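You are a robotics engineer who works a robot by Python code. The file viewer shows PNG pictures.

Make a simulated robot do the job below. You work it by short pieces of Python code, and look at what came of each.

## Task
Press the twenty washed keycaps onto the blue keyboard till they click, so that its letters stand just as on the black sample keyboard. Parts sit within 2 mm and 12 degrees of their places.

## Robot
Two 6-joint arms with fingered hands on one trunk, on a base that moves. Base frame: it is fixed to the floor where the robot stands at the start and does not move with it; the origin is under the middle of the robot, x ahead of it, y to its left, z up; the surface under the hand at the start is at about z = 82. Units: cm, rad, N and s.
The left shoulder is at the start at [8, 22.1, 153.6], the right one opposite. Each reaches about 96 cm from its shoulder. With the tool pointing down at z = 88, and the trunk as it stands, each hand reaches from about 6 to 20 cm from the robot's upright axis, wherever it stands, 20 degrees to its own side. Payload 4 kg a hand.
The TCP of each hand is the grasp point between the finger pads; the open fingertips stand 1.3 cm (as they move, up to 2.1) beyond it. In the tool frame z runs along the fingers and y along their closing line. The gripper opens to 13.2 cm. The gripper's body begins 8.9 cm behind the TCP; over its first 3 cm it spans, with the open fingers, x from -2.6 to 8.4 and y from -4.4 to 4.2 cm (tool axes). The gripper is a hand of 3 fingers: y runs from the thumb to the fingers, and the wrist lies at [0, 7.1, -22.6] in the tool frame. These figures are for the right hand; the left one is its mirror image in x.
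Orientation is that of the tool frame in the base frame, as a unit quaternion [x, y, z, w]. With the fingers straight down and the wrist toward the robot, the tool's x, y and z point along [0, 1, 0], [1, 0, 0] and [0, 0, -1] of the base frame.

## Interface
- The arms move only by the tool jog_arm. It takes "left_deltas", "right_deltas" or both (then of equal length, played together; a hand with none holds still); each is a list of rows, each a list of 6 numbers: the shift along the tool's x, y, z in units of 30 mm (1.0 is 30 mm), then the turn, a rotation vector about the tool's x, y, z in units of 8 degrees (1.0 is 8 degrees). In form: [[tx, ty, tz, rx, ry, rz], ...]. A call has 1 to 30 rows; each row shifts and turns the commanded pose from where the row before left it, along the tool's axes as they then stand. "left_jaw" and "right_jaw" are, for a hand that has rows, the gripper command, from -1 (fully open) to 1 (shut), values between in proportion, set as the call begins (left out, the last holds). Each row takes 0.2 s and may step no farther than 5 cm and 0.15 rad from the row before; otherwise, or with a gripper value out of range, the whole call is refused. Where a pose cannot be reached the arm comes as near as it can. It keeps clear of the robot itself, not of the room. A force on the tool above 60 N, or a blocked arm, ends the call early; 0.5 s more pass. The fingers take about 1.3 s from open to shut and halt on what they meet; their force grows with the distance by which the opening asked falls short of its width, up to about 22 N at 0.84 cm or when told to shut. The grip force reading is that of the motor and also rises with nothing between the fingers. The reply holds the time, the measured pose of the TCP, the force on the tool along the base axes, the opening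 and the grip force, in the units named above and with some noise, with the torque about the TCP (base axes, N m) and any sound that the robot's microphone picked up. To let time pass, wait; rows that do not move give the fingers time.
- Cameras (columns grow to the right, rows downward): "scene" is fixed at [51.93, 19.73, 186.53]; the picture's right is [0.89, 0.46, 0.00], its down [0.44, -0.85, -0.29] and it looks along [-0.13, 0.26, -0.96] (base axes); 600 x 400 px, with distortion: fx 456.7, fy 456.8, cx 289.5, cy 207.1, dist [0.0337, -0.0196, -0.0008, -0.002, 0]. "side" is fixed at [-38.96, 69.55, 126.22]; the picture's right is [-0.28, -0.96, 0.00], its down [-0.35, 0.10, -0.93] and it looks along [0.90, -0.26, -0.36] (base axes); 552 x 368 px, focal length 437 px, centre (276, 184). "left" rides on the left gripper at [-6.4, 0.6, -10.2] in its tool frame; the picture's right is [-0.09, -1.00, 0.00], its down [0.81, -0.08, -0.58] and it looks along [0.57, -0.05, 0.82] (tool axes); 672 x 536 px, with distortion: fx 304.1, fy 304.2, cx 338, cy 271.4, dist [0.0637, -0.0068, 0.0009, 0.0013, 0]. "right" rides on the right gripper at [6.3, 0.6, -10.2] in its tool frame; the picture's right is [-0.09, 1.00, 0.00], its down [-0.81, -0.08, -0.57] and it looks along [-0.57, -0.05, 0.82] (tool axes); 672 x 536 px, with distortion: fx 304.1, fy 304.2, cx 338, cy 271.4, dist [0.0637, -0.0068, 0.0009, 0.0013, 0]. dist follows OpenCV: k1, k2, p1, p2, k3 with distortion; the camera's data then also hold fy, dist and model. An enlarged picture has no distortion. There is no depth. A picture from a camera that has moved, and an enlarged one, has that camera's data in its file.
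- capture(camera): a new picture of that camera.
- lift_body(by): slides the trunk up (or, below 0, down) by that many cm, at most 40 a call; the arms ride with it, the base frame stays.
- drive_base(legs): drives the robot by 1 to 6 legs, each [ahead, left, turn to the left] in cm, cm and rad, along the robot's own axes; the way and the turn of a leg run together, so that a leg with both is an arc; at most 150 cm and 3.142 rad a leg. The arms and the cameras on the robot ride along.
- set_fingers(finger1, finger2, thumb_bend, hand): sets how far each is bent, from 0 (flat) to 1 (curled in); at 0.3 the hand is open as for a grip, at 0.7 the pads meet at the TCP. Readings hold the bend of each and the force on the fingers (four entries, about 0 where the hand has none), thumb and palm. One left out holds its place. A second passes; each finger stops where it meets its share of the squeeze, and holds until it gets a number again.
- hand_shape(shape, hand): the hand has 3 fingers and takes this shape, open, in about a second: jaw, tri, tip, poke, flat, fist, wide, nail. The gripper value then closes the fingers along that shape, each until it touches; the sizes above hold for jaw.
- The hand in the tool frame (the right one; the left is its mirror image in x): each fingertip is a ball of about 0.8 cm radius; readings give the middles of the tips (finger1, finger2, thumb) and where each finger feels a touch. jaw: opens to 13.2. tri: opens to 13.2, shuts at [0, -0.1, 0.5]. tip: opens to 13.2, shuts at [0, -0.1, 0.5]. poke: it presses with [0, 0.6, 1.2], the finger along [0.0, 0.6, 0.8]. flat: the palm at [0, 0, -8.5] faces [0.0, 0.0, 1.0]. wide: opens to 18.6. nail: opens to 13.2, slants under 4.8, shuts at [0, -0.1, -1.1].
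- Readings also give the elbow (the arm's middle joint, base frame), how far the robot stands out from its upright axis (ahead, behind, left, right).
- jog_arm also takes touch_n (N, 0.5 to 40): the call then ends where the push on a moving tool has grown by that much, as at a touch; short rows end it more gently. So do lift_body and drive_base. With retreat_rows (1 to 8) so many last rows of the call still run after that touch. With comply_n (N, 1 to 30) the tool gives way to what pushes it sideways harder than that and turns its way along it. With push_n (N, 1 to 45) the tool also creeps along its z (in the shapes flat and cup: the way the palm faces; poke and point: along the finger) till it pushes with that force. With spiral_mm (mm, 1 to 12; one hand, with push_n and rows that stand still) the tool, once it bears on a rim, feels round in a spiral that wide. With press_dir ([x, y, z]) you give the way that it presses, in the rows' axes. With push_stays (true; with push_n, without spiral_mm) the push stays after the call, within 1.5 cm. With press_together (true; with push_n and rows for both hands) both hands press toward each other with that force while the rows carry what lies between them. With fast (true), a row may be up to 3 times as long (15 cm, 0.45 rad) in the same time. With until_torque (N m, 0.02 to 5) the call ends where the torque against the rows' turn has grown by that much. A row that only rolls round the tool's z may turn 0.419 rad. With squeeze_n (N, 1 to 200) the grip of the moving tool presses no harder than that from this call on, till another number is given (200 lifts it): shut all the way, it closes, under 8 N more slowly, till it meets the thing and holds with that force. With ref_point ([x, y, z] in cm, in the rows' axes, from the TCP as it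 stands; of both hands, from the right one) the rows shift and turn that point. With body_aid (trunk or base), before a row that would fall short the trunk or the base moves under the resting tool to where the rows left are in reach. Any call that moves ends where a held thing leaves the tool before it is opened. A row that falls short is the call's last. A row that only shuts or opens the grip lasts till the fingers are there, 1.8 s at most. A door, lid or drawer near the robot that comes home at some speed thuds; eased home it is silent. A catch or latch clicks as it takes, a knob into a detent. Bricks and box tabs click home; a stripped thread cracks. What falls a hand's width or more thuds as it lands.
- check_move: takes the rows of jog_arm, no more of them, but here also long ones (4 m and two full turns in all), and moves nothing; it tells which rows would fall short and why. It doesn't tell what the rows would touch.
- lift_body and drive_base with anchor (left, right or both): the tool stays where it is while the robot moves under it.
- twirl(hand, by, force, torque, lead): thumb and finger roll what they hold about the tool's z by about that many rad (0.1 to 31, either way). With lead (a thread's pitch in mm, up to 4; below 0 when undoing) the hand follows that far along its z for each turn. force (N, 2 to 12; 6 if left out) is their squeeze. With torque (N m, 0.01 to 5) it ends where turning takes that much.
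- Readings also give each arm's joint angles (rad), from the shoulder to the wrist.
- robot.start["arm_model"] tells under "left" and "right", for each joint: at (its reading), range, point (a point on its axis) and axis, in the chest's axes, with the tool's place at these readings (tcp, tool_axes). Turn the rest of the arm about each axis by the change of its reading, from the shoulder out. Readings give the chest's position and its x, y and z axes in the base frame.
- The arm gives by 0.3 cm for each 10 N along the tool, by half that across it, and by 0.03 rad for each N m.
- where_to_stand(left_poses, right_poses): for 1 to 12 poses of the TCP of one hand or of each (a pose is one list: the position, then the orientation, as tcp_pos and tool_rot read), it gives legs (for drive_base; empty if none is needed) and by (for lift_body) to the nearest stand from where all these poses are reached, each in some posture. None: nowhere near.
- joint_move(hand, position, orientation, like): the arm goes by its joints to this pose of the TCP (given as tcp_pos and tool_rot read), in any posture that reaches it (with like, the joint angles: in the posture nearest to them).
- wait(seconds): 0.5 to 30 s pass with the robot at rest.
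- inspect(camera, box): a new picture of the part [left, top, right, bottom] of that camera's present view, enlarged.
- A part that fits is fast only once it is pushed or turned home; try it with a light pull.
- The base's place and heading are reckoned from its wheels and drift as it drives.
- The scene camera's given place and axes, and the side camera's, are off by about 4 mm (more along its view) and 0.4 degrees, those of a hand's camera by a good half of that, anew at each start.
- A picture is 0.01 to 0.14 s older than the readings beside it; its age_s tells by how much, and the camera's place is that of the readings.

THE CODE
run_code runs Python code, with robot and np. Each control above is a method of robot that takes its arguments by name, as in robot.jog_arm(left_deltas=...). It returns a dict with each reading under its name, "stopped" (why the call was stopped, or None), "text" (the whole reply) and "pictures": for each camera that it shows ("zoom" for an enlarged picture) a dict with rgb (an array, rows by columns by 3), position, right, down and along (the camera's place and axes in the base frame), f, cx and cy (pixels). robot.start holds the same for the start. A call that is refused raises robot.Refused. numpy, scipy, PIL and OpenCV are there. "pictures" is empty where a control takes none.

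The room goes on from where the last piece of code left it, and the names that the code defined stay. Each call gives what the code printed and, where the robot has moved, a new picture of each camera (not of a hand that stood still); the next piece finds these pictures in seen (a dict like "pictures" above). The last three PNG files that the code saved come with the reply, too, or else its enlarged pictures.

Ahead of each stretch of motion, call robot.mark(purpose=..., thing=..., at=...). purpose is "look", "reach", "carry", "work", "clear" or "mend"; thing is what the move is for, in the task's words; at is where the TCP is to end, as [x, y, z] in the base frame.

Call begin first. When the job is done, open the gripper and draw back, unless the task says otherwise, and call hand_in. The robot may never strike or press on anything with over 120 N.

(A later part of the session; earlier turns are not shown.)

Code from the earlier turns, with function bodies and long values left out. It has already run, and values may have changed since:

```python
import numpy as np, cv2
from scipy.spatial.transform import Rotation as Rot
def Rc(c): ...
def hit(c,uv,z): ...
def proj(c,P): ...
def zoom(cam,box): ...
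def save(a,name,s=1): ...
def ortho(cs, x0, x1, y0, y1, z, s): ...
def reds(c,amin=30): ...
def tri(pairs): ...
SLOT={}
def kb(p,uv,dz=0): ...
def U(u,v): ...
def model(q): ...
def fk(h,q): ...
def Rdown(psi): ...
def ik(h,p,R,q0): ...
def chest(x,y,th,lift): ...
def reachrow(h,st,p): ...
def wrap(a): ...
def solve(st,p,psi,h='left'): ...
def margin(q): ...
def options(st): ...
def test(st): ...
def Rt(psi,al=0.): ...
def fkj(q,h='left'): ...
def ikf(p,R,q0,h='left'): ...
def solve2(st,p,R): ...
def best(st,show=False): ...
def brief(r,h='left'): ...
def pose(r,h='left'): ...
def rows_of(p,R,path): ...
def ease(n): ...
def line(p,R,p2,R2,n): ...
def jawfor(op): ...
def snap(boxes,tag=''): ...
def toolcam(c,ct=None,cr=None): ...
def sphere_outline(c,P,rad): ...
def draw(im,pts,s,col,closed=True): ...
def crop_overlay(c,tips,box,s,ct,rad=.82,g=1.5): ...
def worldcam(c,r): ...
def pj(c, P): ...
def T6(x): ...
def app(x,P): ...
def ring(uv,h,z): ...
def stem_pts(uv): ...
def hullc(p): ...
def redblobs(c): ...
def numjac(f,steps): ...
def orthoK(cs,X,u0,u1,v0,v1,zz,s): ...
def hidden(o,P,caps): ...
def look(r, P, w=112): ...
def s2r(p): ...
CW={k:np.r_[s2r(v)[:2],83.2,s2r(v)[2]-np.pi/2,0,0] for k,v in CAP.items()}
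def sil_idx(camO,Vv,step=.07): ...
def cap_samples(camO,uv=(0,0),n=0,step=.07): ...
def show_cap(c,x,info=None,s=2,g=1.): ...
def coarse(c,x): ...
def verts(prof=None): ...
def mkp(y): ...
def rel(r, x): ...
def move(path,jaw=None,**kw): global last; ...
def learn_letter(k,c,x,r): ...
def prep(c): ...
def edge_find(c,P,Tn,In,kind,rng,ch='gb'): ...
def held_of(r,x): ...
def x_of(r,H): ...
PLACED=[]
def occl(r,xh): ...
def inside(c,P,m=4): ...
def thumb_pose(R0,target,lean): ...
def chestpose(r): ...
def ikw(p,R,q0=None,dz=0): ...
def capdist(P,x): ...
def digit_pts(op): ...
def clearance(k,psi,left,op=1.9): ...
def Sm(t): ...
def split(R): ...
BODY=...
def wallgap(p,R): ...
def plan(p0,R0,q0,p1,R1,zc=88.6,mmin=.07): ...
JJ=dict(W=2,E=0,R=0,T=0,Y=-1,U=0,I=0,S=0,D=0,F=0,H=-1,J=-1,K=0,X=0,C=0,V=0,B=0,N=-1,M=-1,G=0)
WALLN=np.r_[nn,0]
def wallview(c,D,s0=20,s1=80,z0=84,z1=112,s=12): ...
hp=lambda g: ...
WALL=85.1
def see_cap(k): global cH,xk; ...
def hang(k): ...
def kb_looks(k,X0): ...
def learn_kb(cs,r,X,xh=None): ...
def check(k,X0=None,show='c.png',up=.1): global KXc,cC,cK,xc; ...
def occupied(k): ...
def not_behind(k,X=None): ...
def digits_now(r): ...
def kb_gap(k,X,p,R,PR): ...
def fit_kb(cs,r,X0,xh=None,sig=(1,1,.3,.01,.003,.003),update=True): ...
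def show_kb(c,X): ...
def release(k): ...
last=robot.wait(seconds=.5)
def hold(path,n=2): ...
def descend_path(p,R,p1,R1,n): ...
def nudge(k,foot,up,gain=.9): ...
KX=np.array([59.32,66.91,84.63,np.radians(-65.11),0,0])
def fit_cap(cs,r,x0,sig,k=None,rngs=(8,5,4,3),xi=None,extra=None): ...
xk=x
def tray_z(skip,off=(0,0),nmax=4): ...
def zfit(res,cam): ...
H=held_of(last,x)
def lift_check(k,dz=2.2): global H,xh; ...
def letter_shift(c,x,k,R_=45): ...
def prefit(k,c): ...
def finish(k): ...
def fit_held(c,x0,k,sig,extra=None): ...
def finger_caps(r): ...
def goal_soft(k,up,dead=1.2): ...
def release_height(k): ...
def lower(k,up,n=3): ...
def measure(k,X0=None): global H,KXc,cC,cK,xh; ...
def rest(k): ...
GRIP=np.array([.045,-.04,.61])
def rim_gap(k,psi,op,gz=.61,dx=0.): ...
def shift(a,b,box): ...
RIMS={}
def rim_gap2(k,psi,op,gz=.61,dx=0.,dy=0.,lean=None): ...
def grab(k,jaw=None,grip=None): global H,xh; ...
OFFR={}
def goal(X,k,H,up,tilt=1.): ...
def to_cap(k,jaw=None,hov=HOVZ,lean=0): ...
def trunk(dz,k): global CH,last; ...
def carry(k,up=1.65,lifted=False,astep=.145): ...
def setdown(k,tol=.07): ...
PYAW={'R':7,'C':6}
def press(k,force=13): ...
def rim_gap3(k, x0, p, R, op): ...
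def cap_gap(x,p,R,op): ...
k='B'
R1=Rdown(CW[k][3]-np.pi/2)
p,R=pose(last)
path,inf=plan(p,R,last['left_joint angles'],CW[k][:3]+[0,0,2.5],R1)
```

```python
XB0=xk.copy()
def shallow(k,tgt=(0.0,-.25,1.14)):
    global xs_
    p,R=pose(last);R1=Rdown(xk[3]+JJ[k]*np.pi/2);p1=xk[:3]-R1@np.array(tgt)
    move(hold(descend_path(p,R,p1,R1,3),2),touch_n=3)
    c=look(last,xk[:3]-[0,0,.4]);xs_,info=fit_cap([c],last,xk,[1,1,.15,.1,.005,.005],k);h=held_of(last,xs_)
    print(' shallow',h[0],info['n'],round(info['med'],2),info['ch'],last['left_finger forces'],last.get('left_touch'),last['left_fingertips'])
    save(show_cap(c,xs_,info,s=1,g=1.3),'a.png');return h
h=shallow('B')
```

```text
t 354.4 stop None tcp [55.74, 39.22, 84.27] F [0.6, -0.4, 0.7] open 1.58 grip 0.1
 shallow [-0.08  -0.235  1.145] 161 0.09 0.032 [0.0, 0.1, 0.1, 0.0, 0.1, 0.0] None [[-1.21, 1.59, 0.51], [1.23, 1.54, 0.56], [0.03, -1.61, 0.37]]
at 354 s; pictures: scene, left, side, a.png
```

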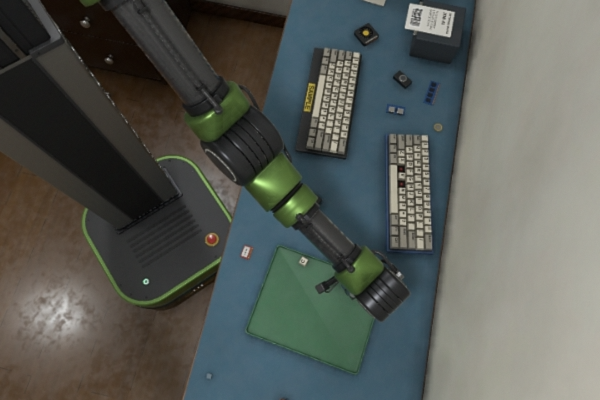

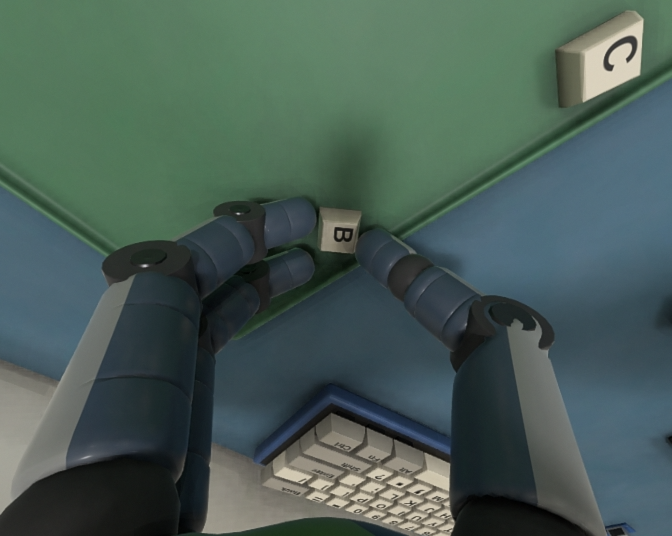

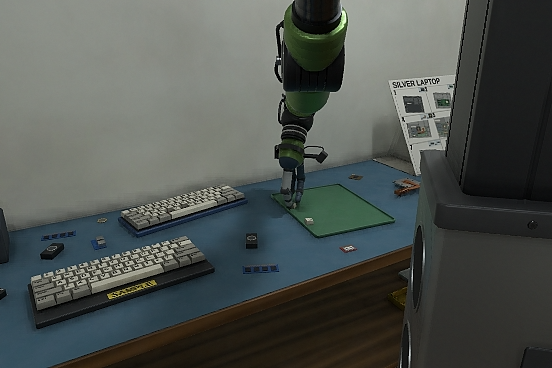

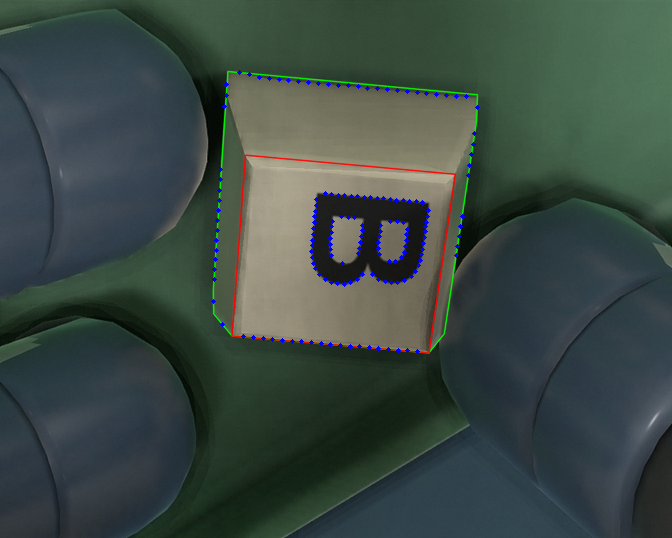

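```python
def refit(k,x0,yaws=(0,-8,8,-16,16,-25,25)):
    c=look(last,x0[:3]-[0,0,.4]);best=None
    for dy in yaws:
        xi=np.array(x0,float);xi[3]+=np.radians(dy)
        x,info=fit_cap([c],last,xi,[1,1,.1,.3,.03,.03],k)
        sc=info['inl']
        if best is None or sc>best[0]: best=(sc,x,info)
        if info['n']>90 and info['med']<.25 and info['inl']>.85*info['n']: break
    _,x,info=best;save(show_cap(c,x,info,s=1,g=1.3),'a.png');return x,info
def slide(k,h,d):
    global xk
    p,R=pose(last);R1=Rdown(split(R)[0]);p0=p+R1[:,0]*h[0][0];n=max(4,int(round(d/.3)))
    robot.mark(purpose='work',thing='keycap '+k,at=(p0+R1[:,1]*d).round(2).tolist())
    move(hold([(p0+R1[:,1]*d*t,R1) for t in np.arange(1,n+1)/n],1),touch_n=4)
    x0=x_of(last,(np.array([0,-.55,h[0][2]]),h[1]));x0[4:]=0
    xk,info=refit(k,x0)
    print(' slid',xk,'by',xk[:3]-xs_[:3],'turn',np.degrees(xk[3]-xs_[3]),held_of(last,xk)[0],info['n'],info['inl'],round(info['med'],2),last['left_finger forces'],last.get('left_touch'))
slide('B',h,1.4)
```

```text
t 356.6 stop None tcp [56.91, 38.35, 84.46] F [0.4, 0.6, 0.3] open 1.58 grip 0.0
 slid [56.553 38.496 83.282  0.86  -0.002 -0.005] by [ 1.049 -0.785  0.158] turn -5.932657643860132 [-0.082 -0.372  1.18 ] 166 163 0.12 [0.0, 0.1, 0.0, 0.1, 0.0, 0.0] None
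at 357 s; pictures: scene, left, side, a.png
```

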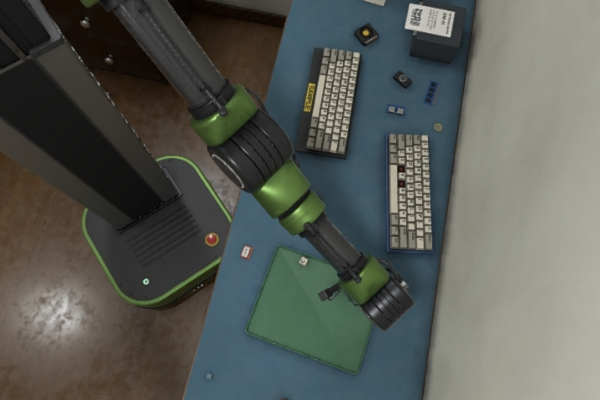

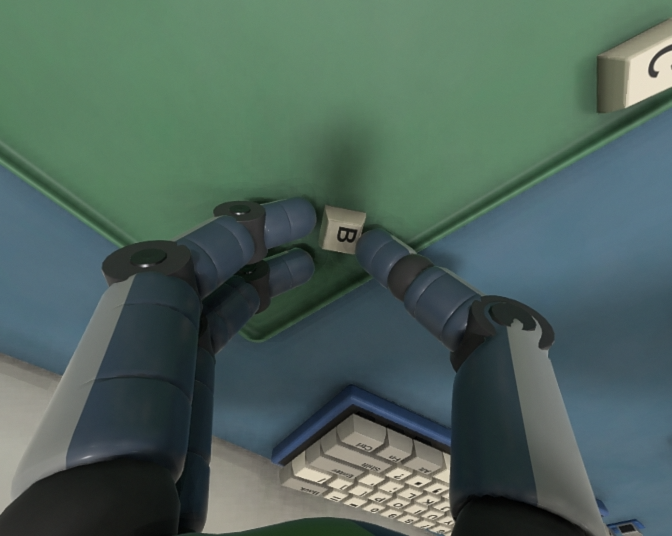

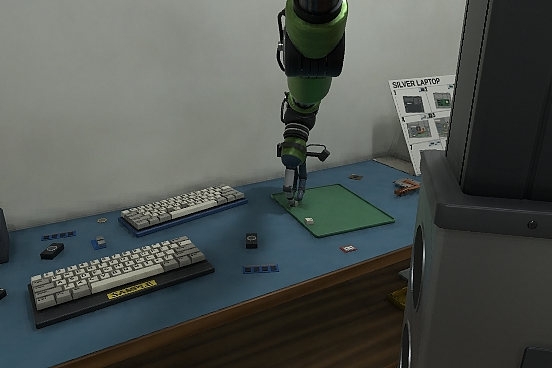

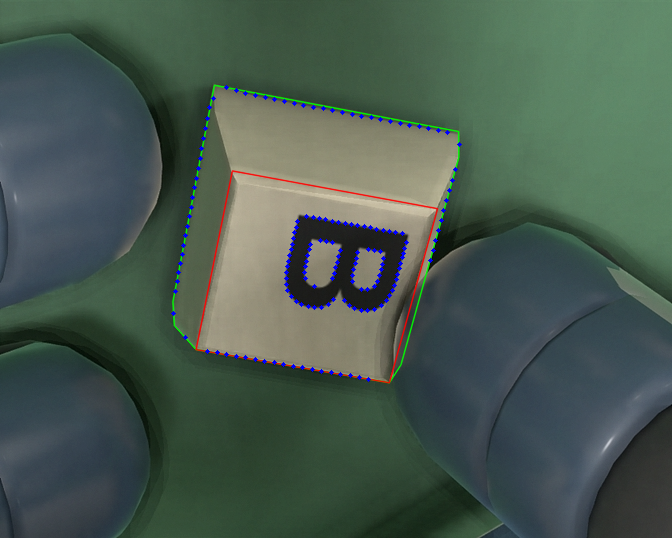

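```python
R1=Rdown(xk[3]-np.pi/2);print(rim_gap3('B',XB0,xk[:3]-R1@GRIP,R1,1.6),ikw(xk[:3]-R1@GRIP,R1))
robot.mark(purpose='reach',thing='keycap B',at=(xk[:3]-R1@GRIP).round(2).tolist())
xk[4:]=0
grab('B')
OFFR['B']=[0,0,0];Hp=(H[0]+[0,0,.04],Rot.from_rotvec(np.radians([2.2,-.7,0])).as_matrix()@H[1]);print(ikw(*goal(KX,'B',Hp,1.0)))
```

```text
0.54 (array([ 0.199,  0.679,  0.   ,  0.524, -0.273, -1.847, -0.406]), np.float64(0.16023324393024918))
t 358.0 stop None tcp [56.4, 38.41, 83.94] F [-0.5, -0.8, 2.0] open 1.62 grip 0.1
 around [0.008 0.062 0.017] 165 0.09 0.032 [0.0, 0.0, 0.1, 0.0, 1.2, 0.1] [None, None, [-0.1, -1.94, 1.45]]
t 358.9 stop None tcp [56.43, 38.42, 83.95] F [-1.1, 0.9, 1.5] open 0.92 grip 3.2
 gripped [ 0.006 -0.037  0.636] [ 0.615 -0.362 -2.436] 133 0.09 [1.1, 1.7, 0.0, 0.1, 3.7, 0.0] [[-0.76, 0.85, 0.74], [0.75, 0.83, 0.83], [0.02, -0.72, 0.76]]
(array([ 0.775,  0.245,  0.   ,  1.305, -0.063, -0.904, -3.003]), np.float64(-0.0026106832076937536))
at 359 s; pictures: scene, left, side, a.png
```

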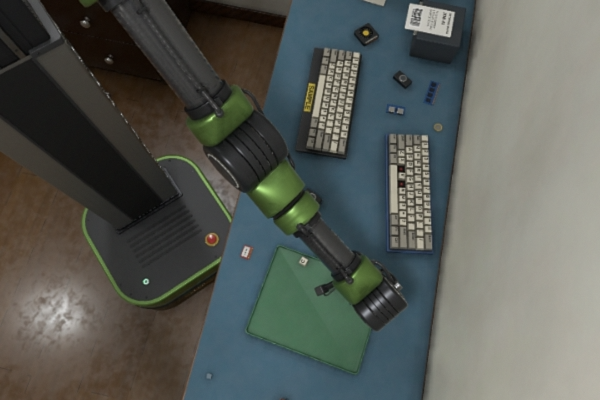

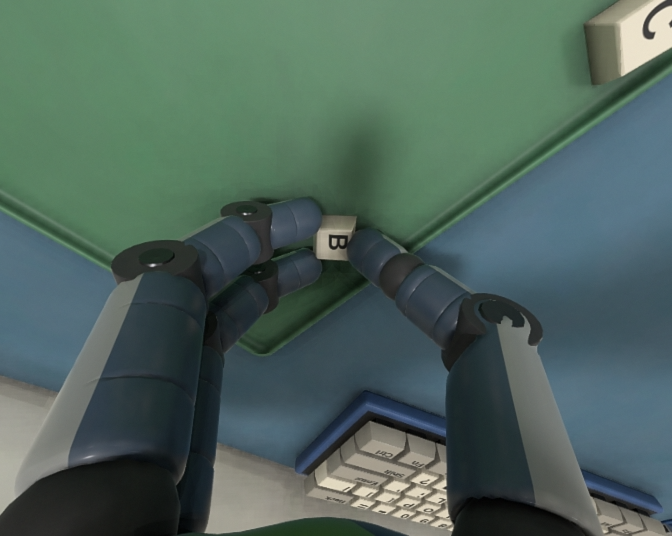

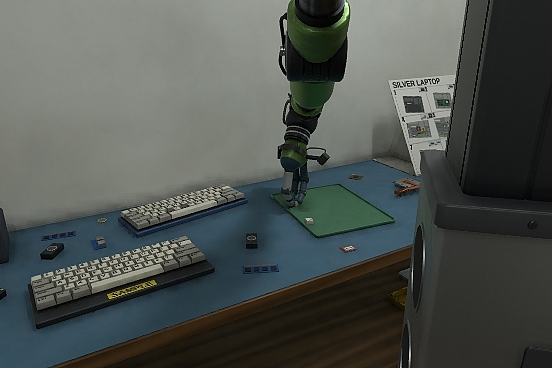

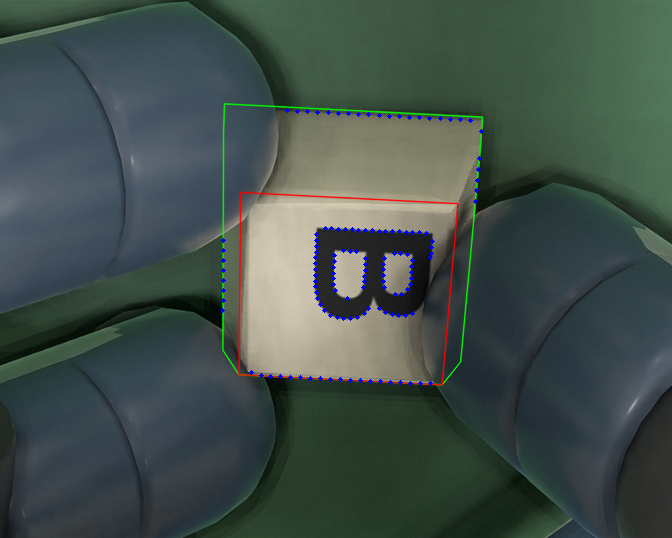

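```python
OFFR['B']=[0,.5,2.3];PYAW['B']=3
foot,ang,info=carry('B',up=1.8);print(last['left_joint angles'],release_height('B'))
assert info['n']>35 and info['med']<.5
print(setdown('B'))
```

```text
B {'n': 18, 'turn': -114, 'lean': 14, 'margin': np.float64(0.06), 'wall': np.float64(6.2)}
t 363.8 stop None tcp [57.98, 65.3, 86.75] F [0.0, 0.6, 0.4] open 0.8 grip 2.8
 held [-0.019  0.031  0.664] [ 3.742 -2.747 -2.41 ] 131 0.12 0.002 | kb [59.398 66.844 84.588] [-65.21   -0.015   0.067] {'used': ',4567DEFGJKLMNORTVYcralt', 'med': 0.31}
 cap off slot (u,v,up) [-0.177 -0.078  1.503] ang [0.929 1.761 2.434]
[0.77, 0.23, 0.0, 1.342, -0.096, -0.929, -2.946] 1.0200000000000007
 release height 1.02
t 365.0 stop None tcp [58.05, 65.14, 86.46] F [0.1, 0.1, 0.7] open 0.8 grip 2.9
 held [-0.018  0.032  0.665] [ 3.805 -2.69  -2.42 ] 131 0.11 0.001 | kb [59.385 66.795 84.651] [-65.209  -0.065   0.018] {'used': ',567DEFGJKLMNORTVYcralt', 'med': 0.29}
 cap off slot (u,v,up) [-0.037 -0.052  1.146] ang [0.943 1.693 2.444]
   [1.2, 1.6, 0.0, 0.0, 2.7, 0.0]
True
at 365 s; pictures: scene, left, side, b.png
```

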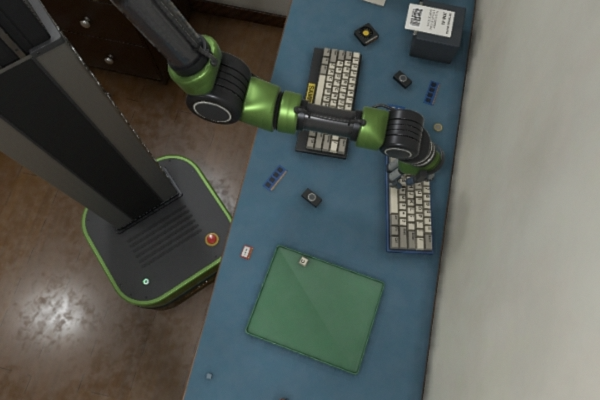

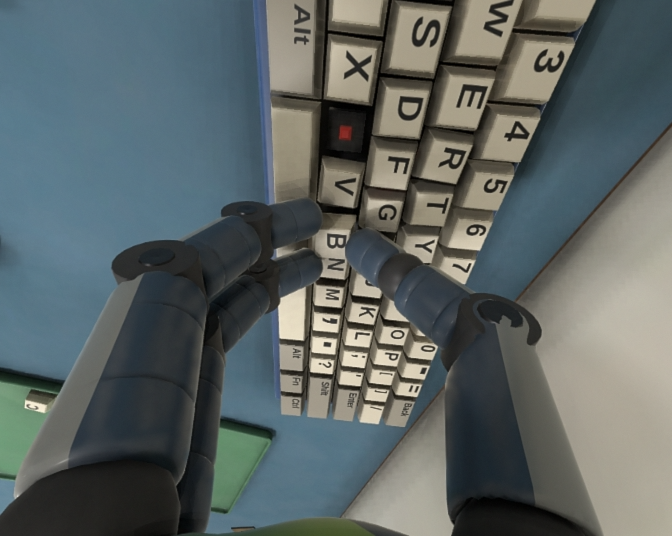

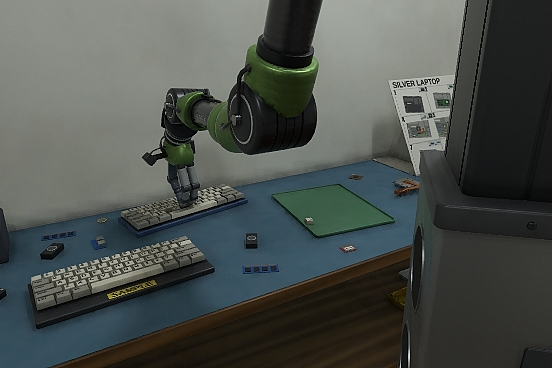

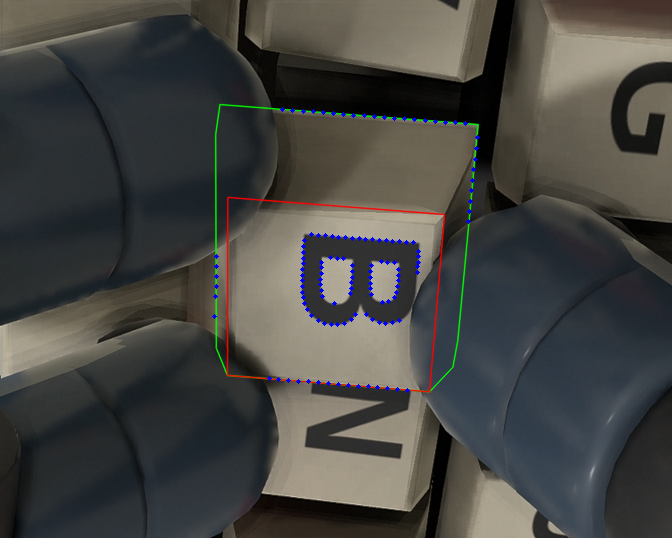

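```python
assert release('B'),'not on its stem'
assert press('B'),'no snap'
print(PLACED)
```

```text
t 367.1 stop None tcp [58.21, 65.2, 86.78] F [0.7, -0.3, 0.5] open 1.88 grip 0.0
 kb [59.462 66.929 84.646] [-65.281   0.012  -0.06 ] {'used': ',.567DEFGJKLMNORTVYcralt', 'med': 0.29}
 cap B top off (u,v,up) [0.019 0.03  0.113] ang [ 0.221  0.392 -0.33 ] 152 0.09 0.6999999
 learnt []
t 370.1 stop stopped in row 11 (left hand): the force on the tool changed by as much as was asked; the commanded pose now lies on the row's line, as far along as the tool got tcp [56.59, 64.56, 86.42] F [-3.1, -2.1, 5.7] open 1.87 grip 0.1
   >> ['heard: snap', "stopped in row 11 (left hand): the force on the tool changed by as much as was asked; the commanded pose now lies on the row's line, as far along as the tool got"]
 kb [59.412 66.928 84.588] [-65.162  -0.     -0.036] {'used': ',.567DEFGKLMNORTVYcralt', 'med': 0.3}
 cap B top off (u,v,up) [-0.02   0.021  0.011] ang [-0.801  0.035 -0.025] 45 0.04 0.09524106
 pressed B True [0.0, 0.0, 0.1, 0.0, 6.3, 0.1] [None, None, [-0.08, -1.92, 1.41]]
 learnt []
['G', 'H', 'J', 'F', 'D', 'S', 'M', 'N', 'X', 'K', 'I', 'U', 'Y', 'V', 'T', 'E', 'R', 'W', 'B']
at 370 s; pictures: scene, left, side, c.png, d.png
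```

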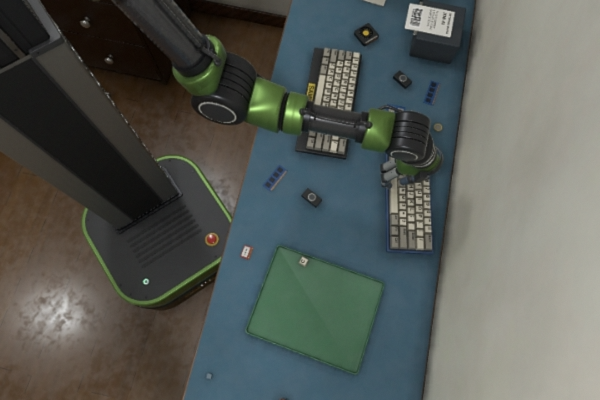

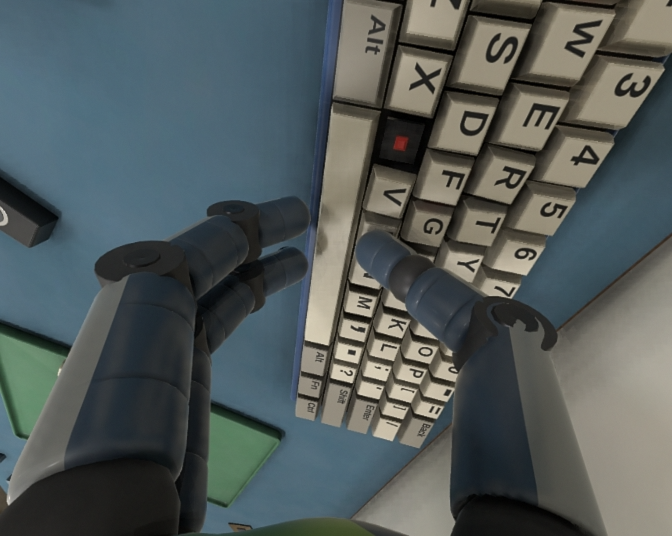

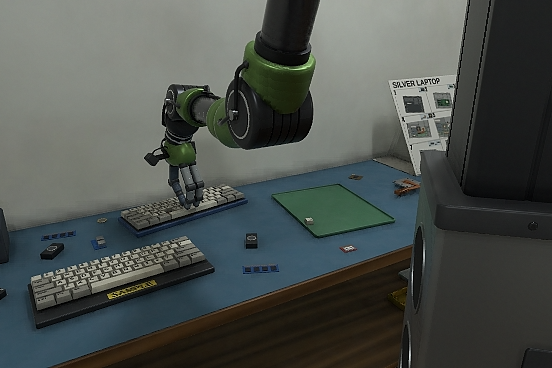

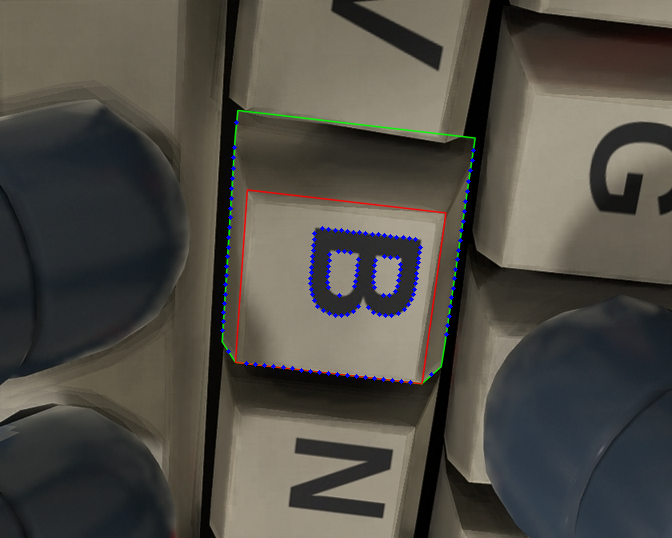

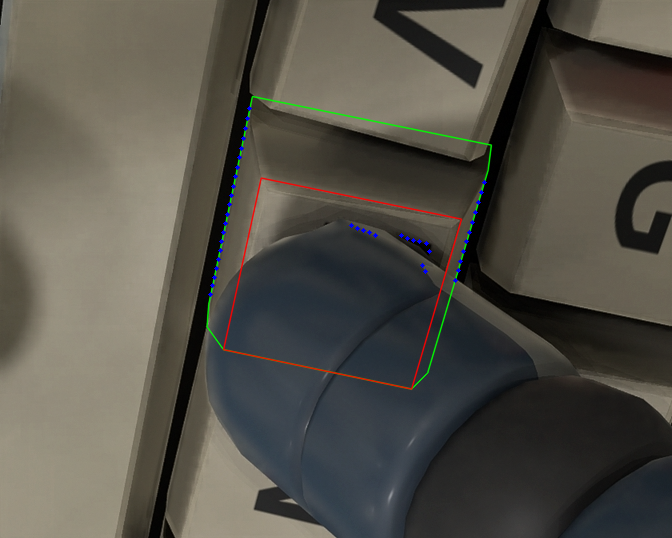

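```python
k='C';R1=Rdown(CW[k][3]+np.pi);top=app(KX,[*SLOT[k],0])[0];print(BODY)
p0=CW[k][:3]+R1[:,1]*1.7+[0,0,.6];q0,_=ikw(p0,R1);R2=Rdown(KX[3]+np.pi)
pathc,inf=plan(p0,R1,q0,top+[0,0,2.4],R2,zc=88.8);print(inf,wallgap(top+[0,0,1.6],R2),wallgap(*thumb_pose(R2,top,10)))
p,R=pose(last);patha,inf=plan(p,R,last['left_joint angles'],CW[k][:3]+[0,0,2.5],R1);print(inf,[cap_gap(CW[k],*x,1.6) for x in patha[-4:]])
sub_=patha[1::2]+[(p0,R1)]+pathc[1::2]+[pathc[-1],thumb_pose(R2,top+[0,0,1],10)]
print(len(sub_),robot.check_move(left_deltas=rows_of(p,R,sub_))['text'])
```

```text
[[  0.    7.1 -22.6   5.4]
 [  0.    3.  -17.    4.8]
 [  0.    0.  -11.    4.6]
 [ -7.    0.6 -11.3   1.6]
 [  0.   -4.6  -4.    1.4]
 [  1.2   4.3  -4.5   1.4]
 [ -1.2   4.3  -4.5   1.4]]
{'n': 29, 'turn': 207, 'lean': 27, 'margin': np.float64(0.1), 'wall': np.float64(4.6)} 4.563596397521678 4.539861956688057
{'n': 11, 'turn': 60, 'lean': 0, 'margin': np.float64(0.12), 'wall': np.float64(7.4)} [4.47, 3.0, 1.8, 1.32]
22 every row is in reach
left fingertips at the last pose, as now bent (base frame): [[56.0, 72.5, 86.0], [53.8, 71.5, 85.9], [56.4, 68.9, 85.5]]
at 370 s; pictures: scene, side
```

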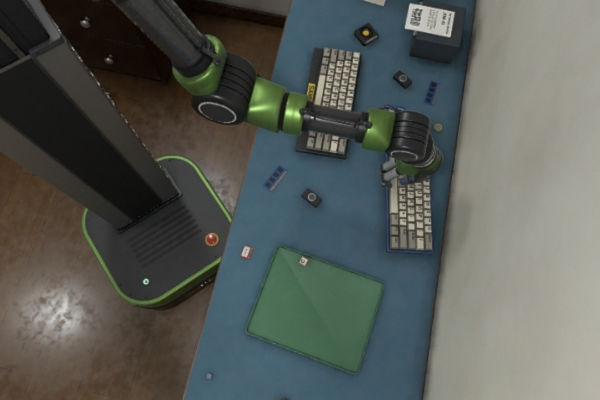

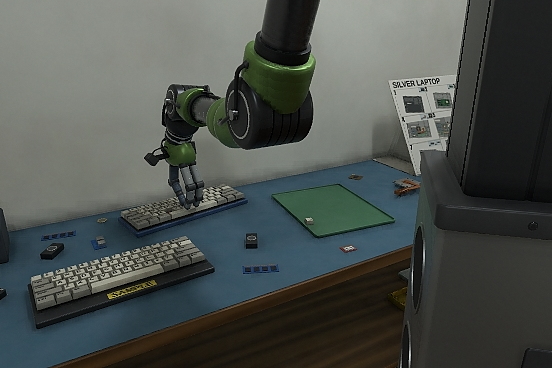

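```python
p,R=pose(last)
zs=zoom('side',[125,120,215,200]);zc=zoom('scene',[370,90,460,200])
ims=[]
for z in (zs,):
    im=np.ascontiguousarray(z['rgb']).copy()
    for b in BODY[:4]:
        P_=p+R@b[:3];uv=proj(z,P_)[0];d=(P_-z['position'])@np.array(z['along']);cv2.circle(im,tuple(int(v) for v in uv),int(z['f']*b[3]/d),(255,0,0),1)
    for x_ in (-6.4,-8,-9,-10,-11):
        uv=proj(z,np.array([p+R@[x_,.6,-8],p+R@[x_,.6,-15]]));cv2.line(im,tuple(int(v) for v in uv[0]),tuple(int(v) for v in uv[1]),(255,255,0),1)
    uv=proj(z,p+R@[0,-1.93,1.46])[0];cv2.circle(im,tuple(int(v) for v in uv),3,(0,255,255),-1)
    save(im,'a.png',2)
print(R[:,0],WALLN,WALL)
```

```text
[ 0.47  -0.883 -0.001] [0.966 0.257 0.   ] 85.1
at 370 s; pictures: a.png
```

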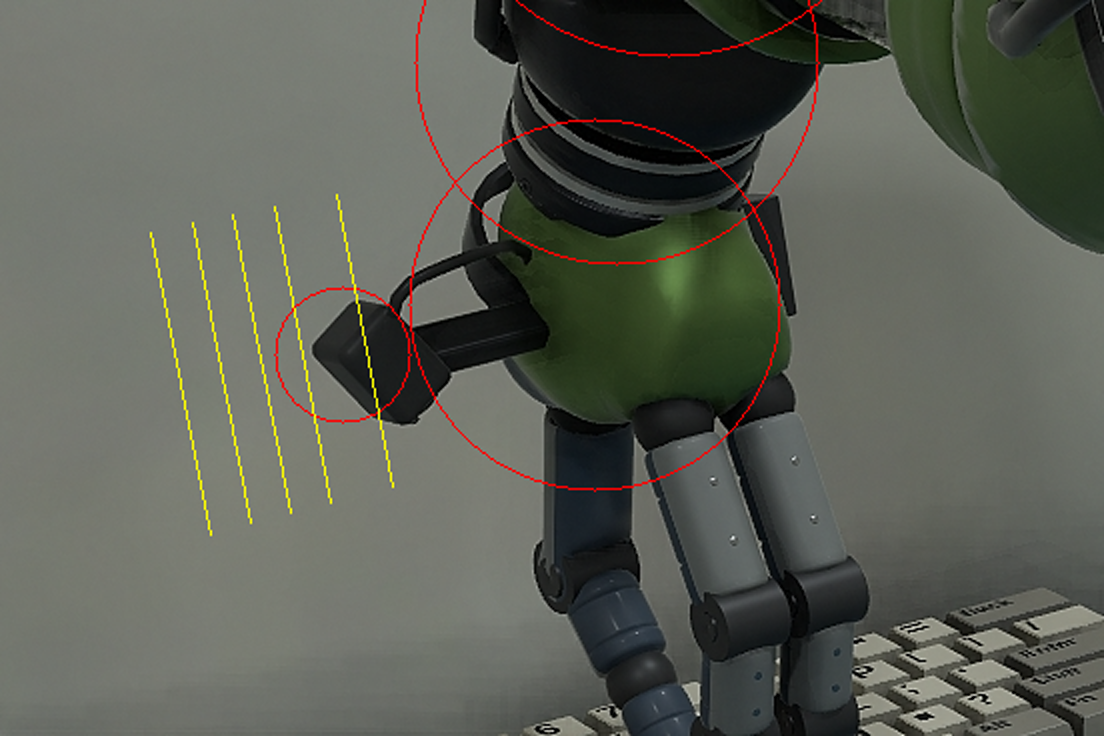

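```python
to_cap('C',jaw=jawfor(1.65),hov=2.5);XC0=xk.copy();print(held_of(last,xk)[0])
h=shallow('C',(0.0,-.2,1.17))
```

```text
C {'n': 11, 'turn': 60, 'lean': 0, 'margin': np.float64(0.12), 'wall': np.float64(7.4)}
t 373.3 stop None tcp [45.94, 37.77, 85.64] F [0.2, -0.4, 0.2] open 1.54 grip 0.0
 cap [45.936 38.092 83.216  1.53  -0.001  0.001] vs map [-0.     0.064 -0.049 -0.001 -0.001  0.001] 86 0.06 letter pts 72
[-0.013 -0.336  2.422]
t 374.5 stop None tcp [45.94, 38.14, 84.53] F [0.5, 0.8, -0.1] open 1.54 grip 0.0
 shallow [-0.077 -0.038  1.187] 143 0.06 -0.008 [0.0, 0.1, 0.0, 0.0, 0.0, 0.1] None [[-1.21, 1.58, 0.47], [1.19, 1.61, 0.44], [0.02, -1.69, 0.36]]
at 375 s; pictures: scene, left, side, a.png
```

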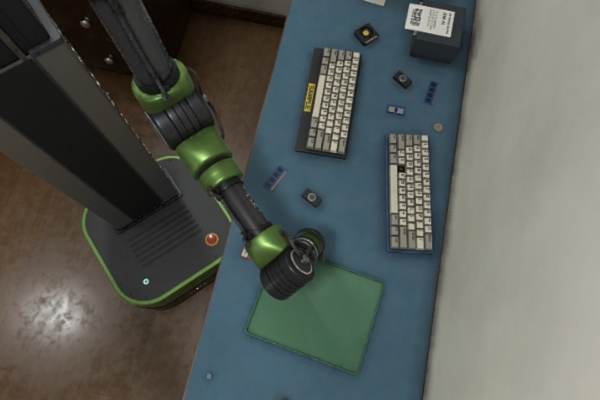

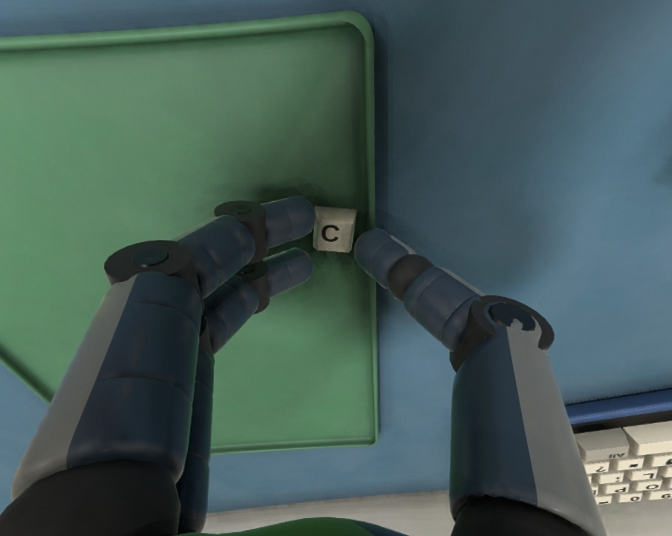

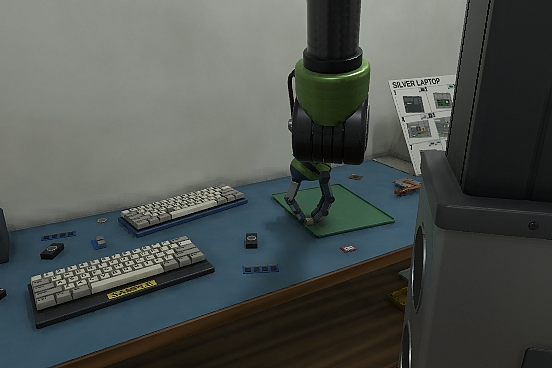

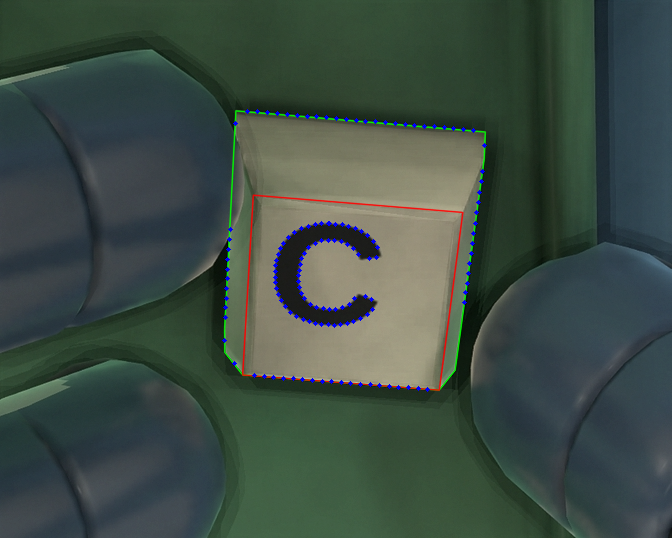

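```python
slide('C',h,2.0)
R1=Rdown(xk[3]+np.pi);print(rim_gap3('C',XC0,xk[:3]-R1@GRIP,R1,1.6),ikw(xk[:3]-R1@GRIP,R1))
```

```text
t 376.6 stop None tcp [45.91, 36.19, 84.45] F [0.0, 0.7, -0.4] open 1.54 grip 0.1
 slid [45.902 36.641 83.265  1.494  0.    -0.   ] by [ 0.033 -1.547 -0.078] turn -2.2306425494926723 [-0.025 -0.455  1.183] 146 146 0.05 [0.0, 0.1, 0.0, 0.1, 0.1, 0.0] None
0.32 (array([-0.007,  0.153,  0.   ,  1.349, -0.641, -1.782, -1.196]), np.float64(0.22533864158059735))
at 377 s; pictures: scene, left, side, a.png
```

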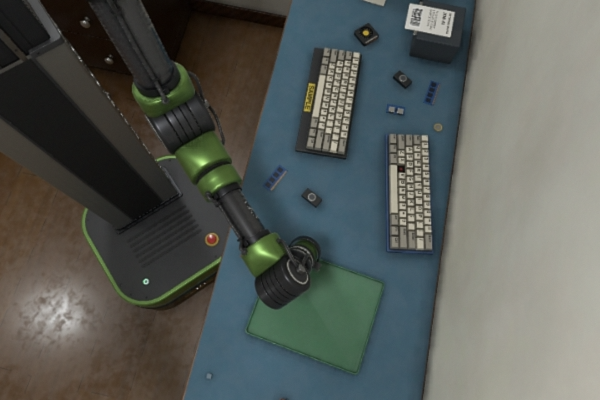

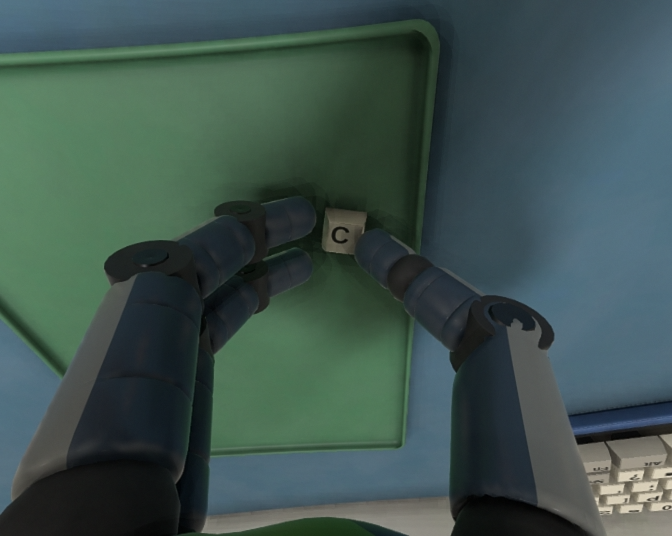

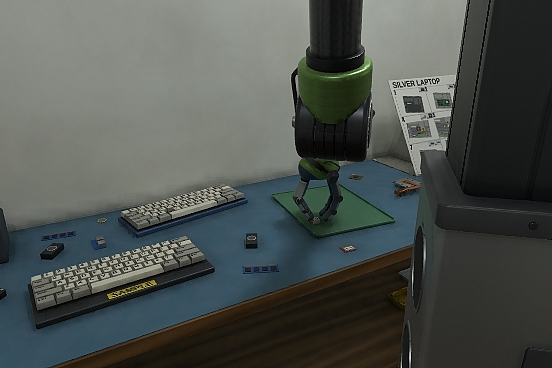

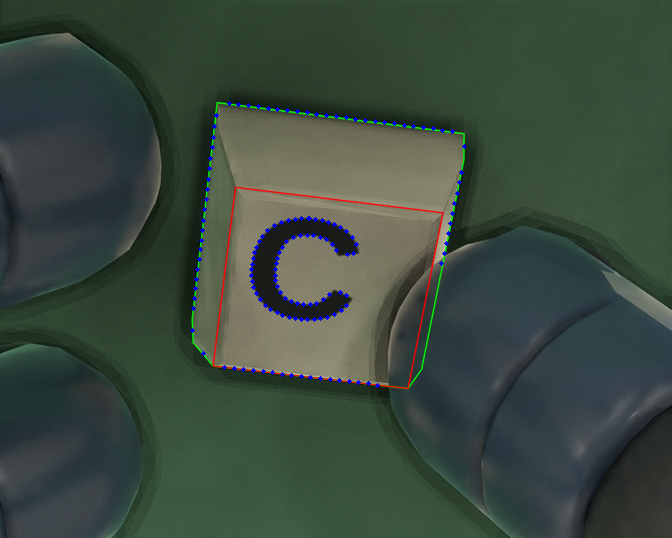

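```python
robot.mark(purpose='reach',thing='keycap C',at=(xk[:3]-R1@GRIP).round(2).tolist())
xk[4:]=0
grab('C')
```

```text
t 378.0 stop None tcp [45.74, 36.54, 83.95] F [-1.8, 0.6, 1.5] open 1.61 grip 0.0
 around [ 0.122  0.032 -0.007] 145 0.06 -0.01 [0.1, 0.0, 0.0, 0.0, 0.7, 0.1] [None, None, [0.18, -1.81, 1.53]]
t 378.7 stop None tcp [45.79, 36.5, 83.93] F [-0.2, 1.1, 2.4] open 1.66 grip 0.0
 around [ 0.068 -0.013 -0.028] [0.0, 0.1, 0.0, 0.0, 1.9, 0.0]
t 379.6 stop None tcp [45.75, 36.43, 83.91] F [-0.2, 0.2, 0.6] open 1.04 grip 2.8
 gripped [ 0.071 -0.179  0.586] [ 0.231 -0.215 -1.641] 122 0.08 [1.1, 1.2, 0.1, 0.0, 3.8, 0.1] [[-0.73, 0.7, 0.83], [0.69, 0.68, 0.84], [0.06, -1.05, 0.92]]
at 380 s; pictures: scene, left, side, a.png
```

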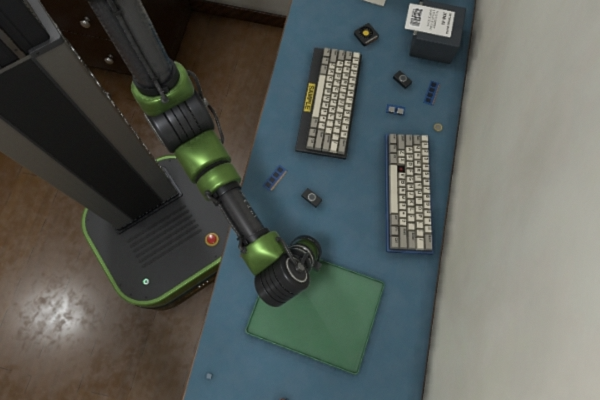

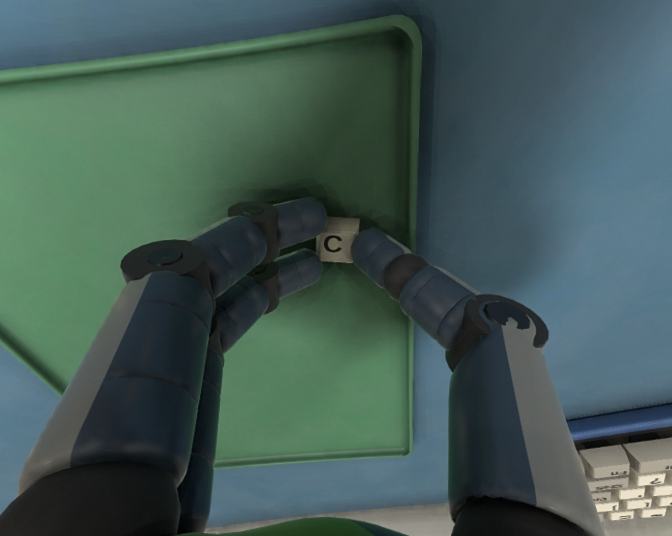

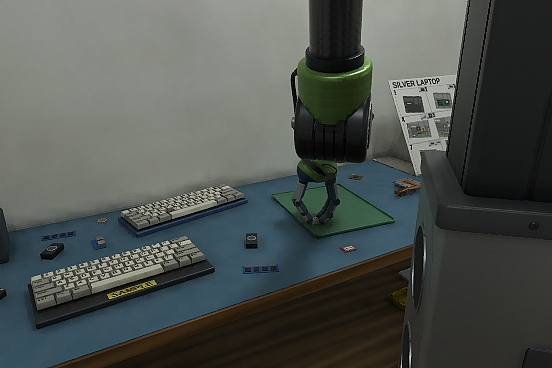

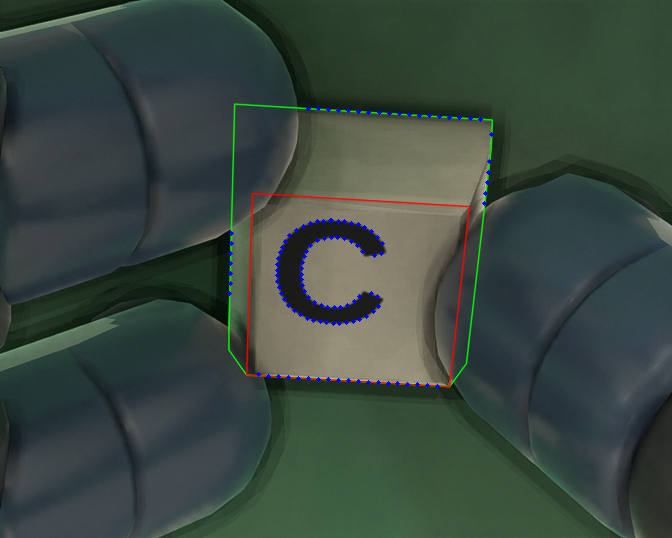

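```python
OFFR['C']=[0,0,1.2];PYAW['C']=0
foot,ang,info=carry('C',up=1.9,astep=.148);print(last['left_joint angles'],release_height('C'))
save(cK[0]['rgb'],'c.png')
```

```text
C {'n': 29, 'turn': 209, 'lean': 25, 'margin': np.float64(0.09), 'wall': np.float64(4.2)}
t 387.0 stop None tcp [56.49, 68.89, 87.14] F [0.2, 0.1, 0.6] open 0.92 grip 3.5
 held [ 0.066 -0.154  0.642] [ 1.353  0.517 -4.286] 113 0.12 0.001 | kb [59.298 66.647 84.63 ] [-65.156   0.046  -0.02 ] {'used': '456ABDEFGHJMNQRSTUVWY', 'med': 0.25}
 cap off slot (u,v,up) [-0.25   0.206  1.86 ] ang [-1.148  1.14   3.722]
[0.97, 0.414, 0.0, 1.087, 0.656, -1.555, 1.491] 1.0000000000000007
at 387 s; pictures: scene, left, side, b.png, c.png
```

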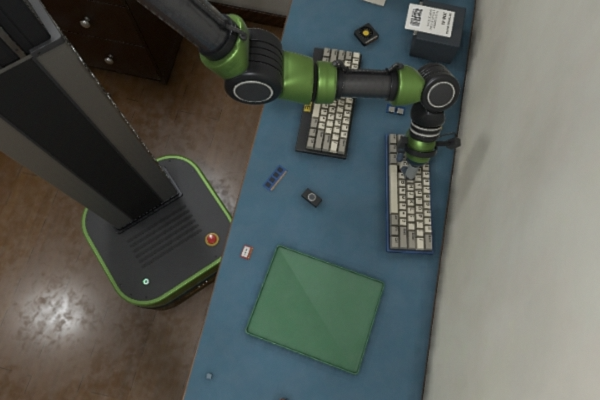

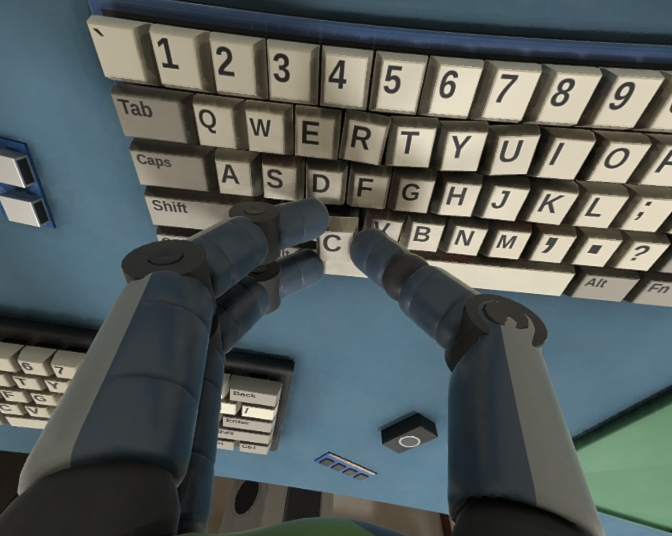

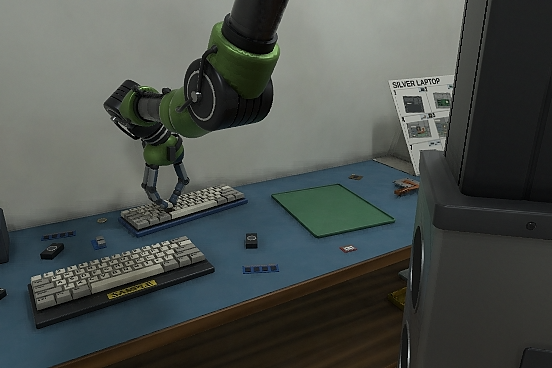

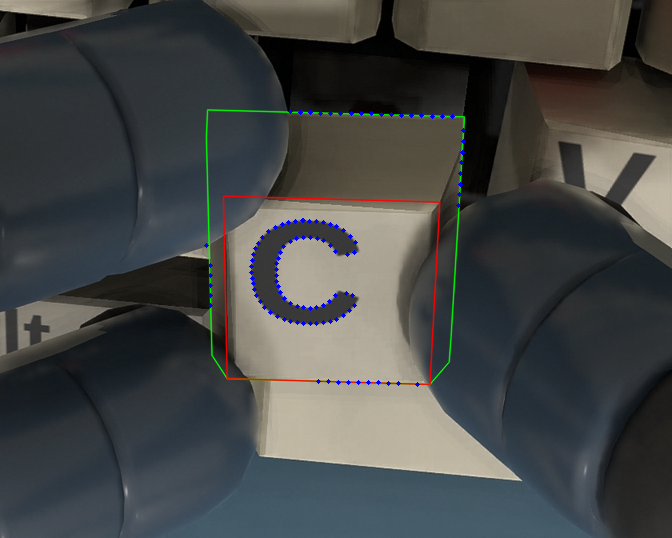

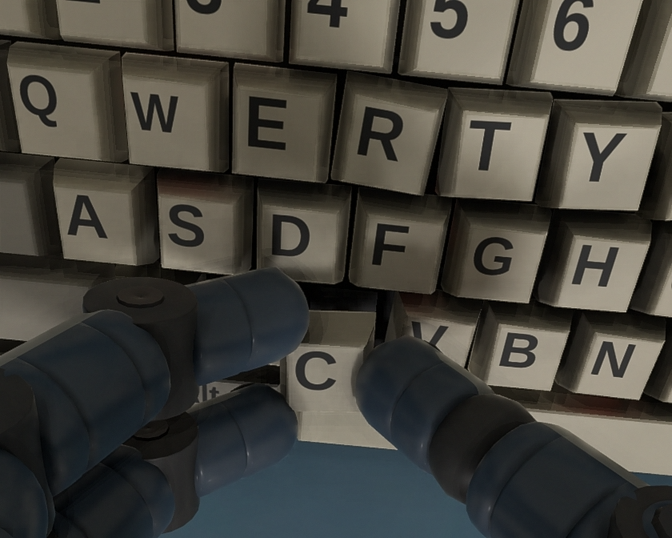

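```python
t,Rk=T6(KXc);tiles=[]
for j in 'DFBE':
    x0=np.r_[app(KXc,[*SLOT[j],0])[0],KXc[3],0,0];c=look(last,x0[:3]-[0,0,.3])
    x,info=fit_cap([c],last,x0,[.3,.3,.02,.1,.005,.005],None,rngs=(6,5,4,3),extra=not_behind(j))
    print(j,Rk.T@(x[:3]-t)-[*SLOT[j],0],round(np.degrees(x[3]-KXc[3]),1),info['n'],round(info['med'],2));tiles.append(show_cap(c,x,info,s=1,g=1.2))
save(np.vstack([np.hstack(tiles[:2]),np.hstack(tiles[2:])]),'a.png')
```

```text
D [ 0.002  0.033 -0.013] 0.7 47 0.07
F [-0.006  0.035 -0.009] -0.6 63 0.05
B [-0.013  0.036 -0.008] -0.1 56 0.08
E [ 0.006  0.034 -0.005] -0.6 79 0.1
at 387 s; pictures: a.png
```

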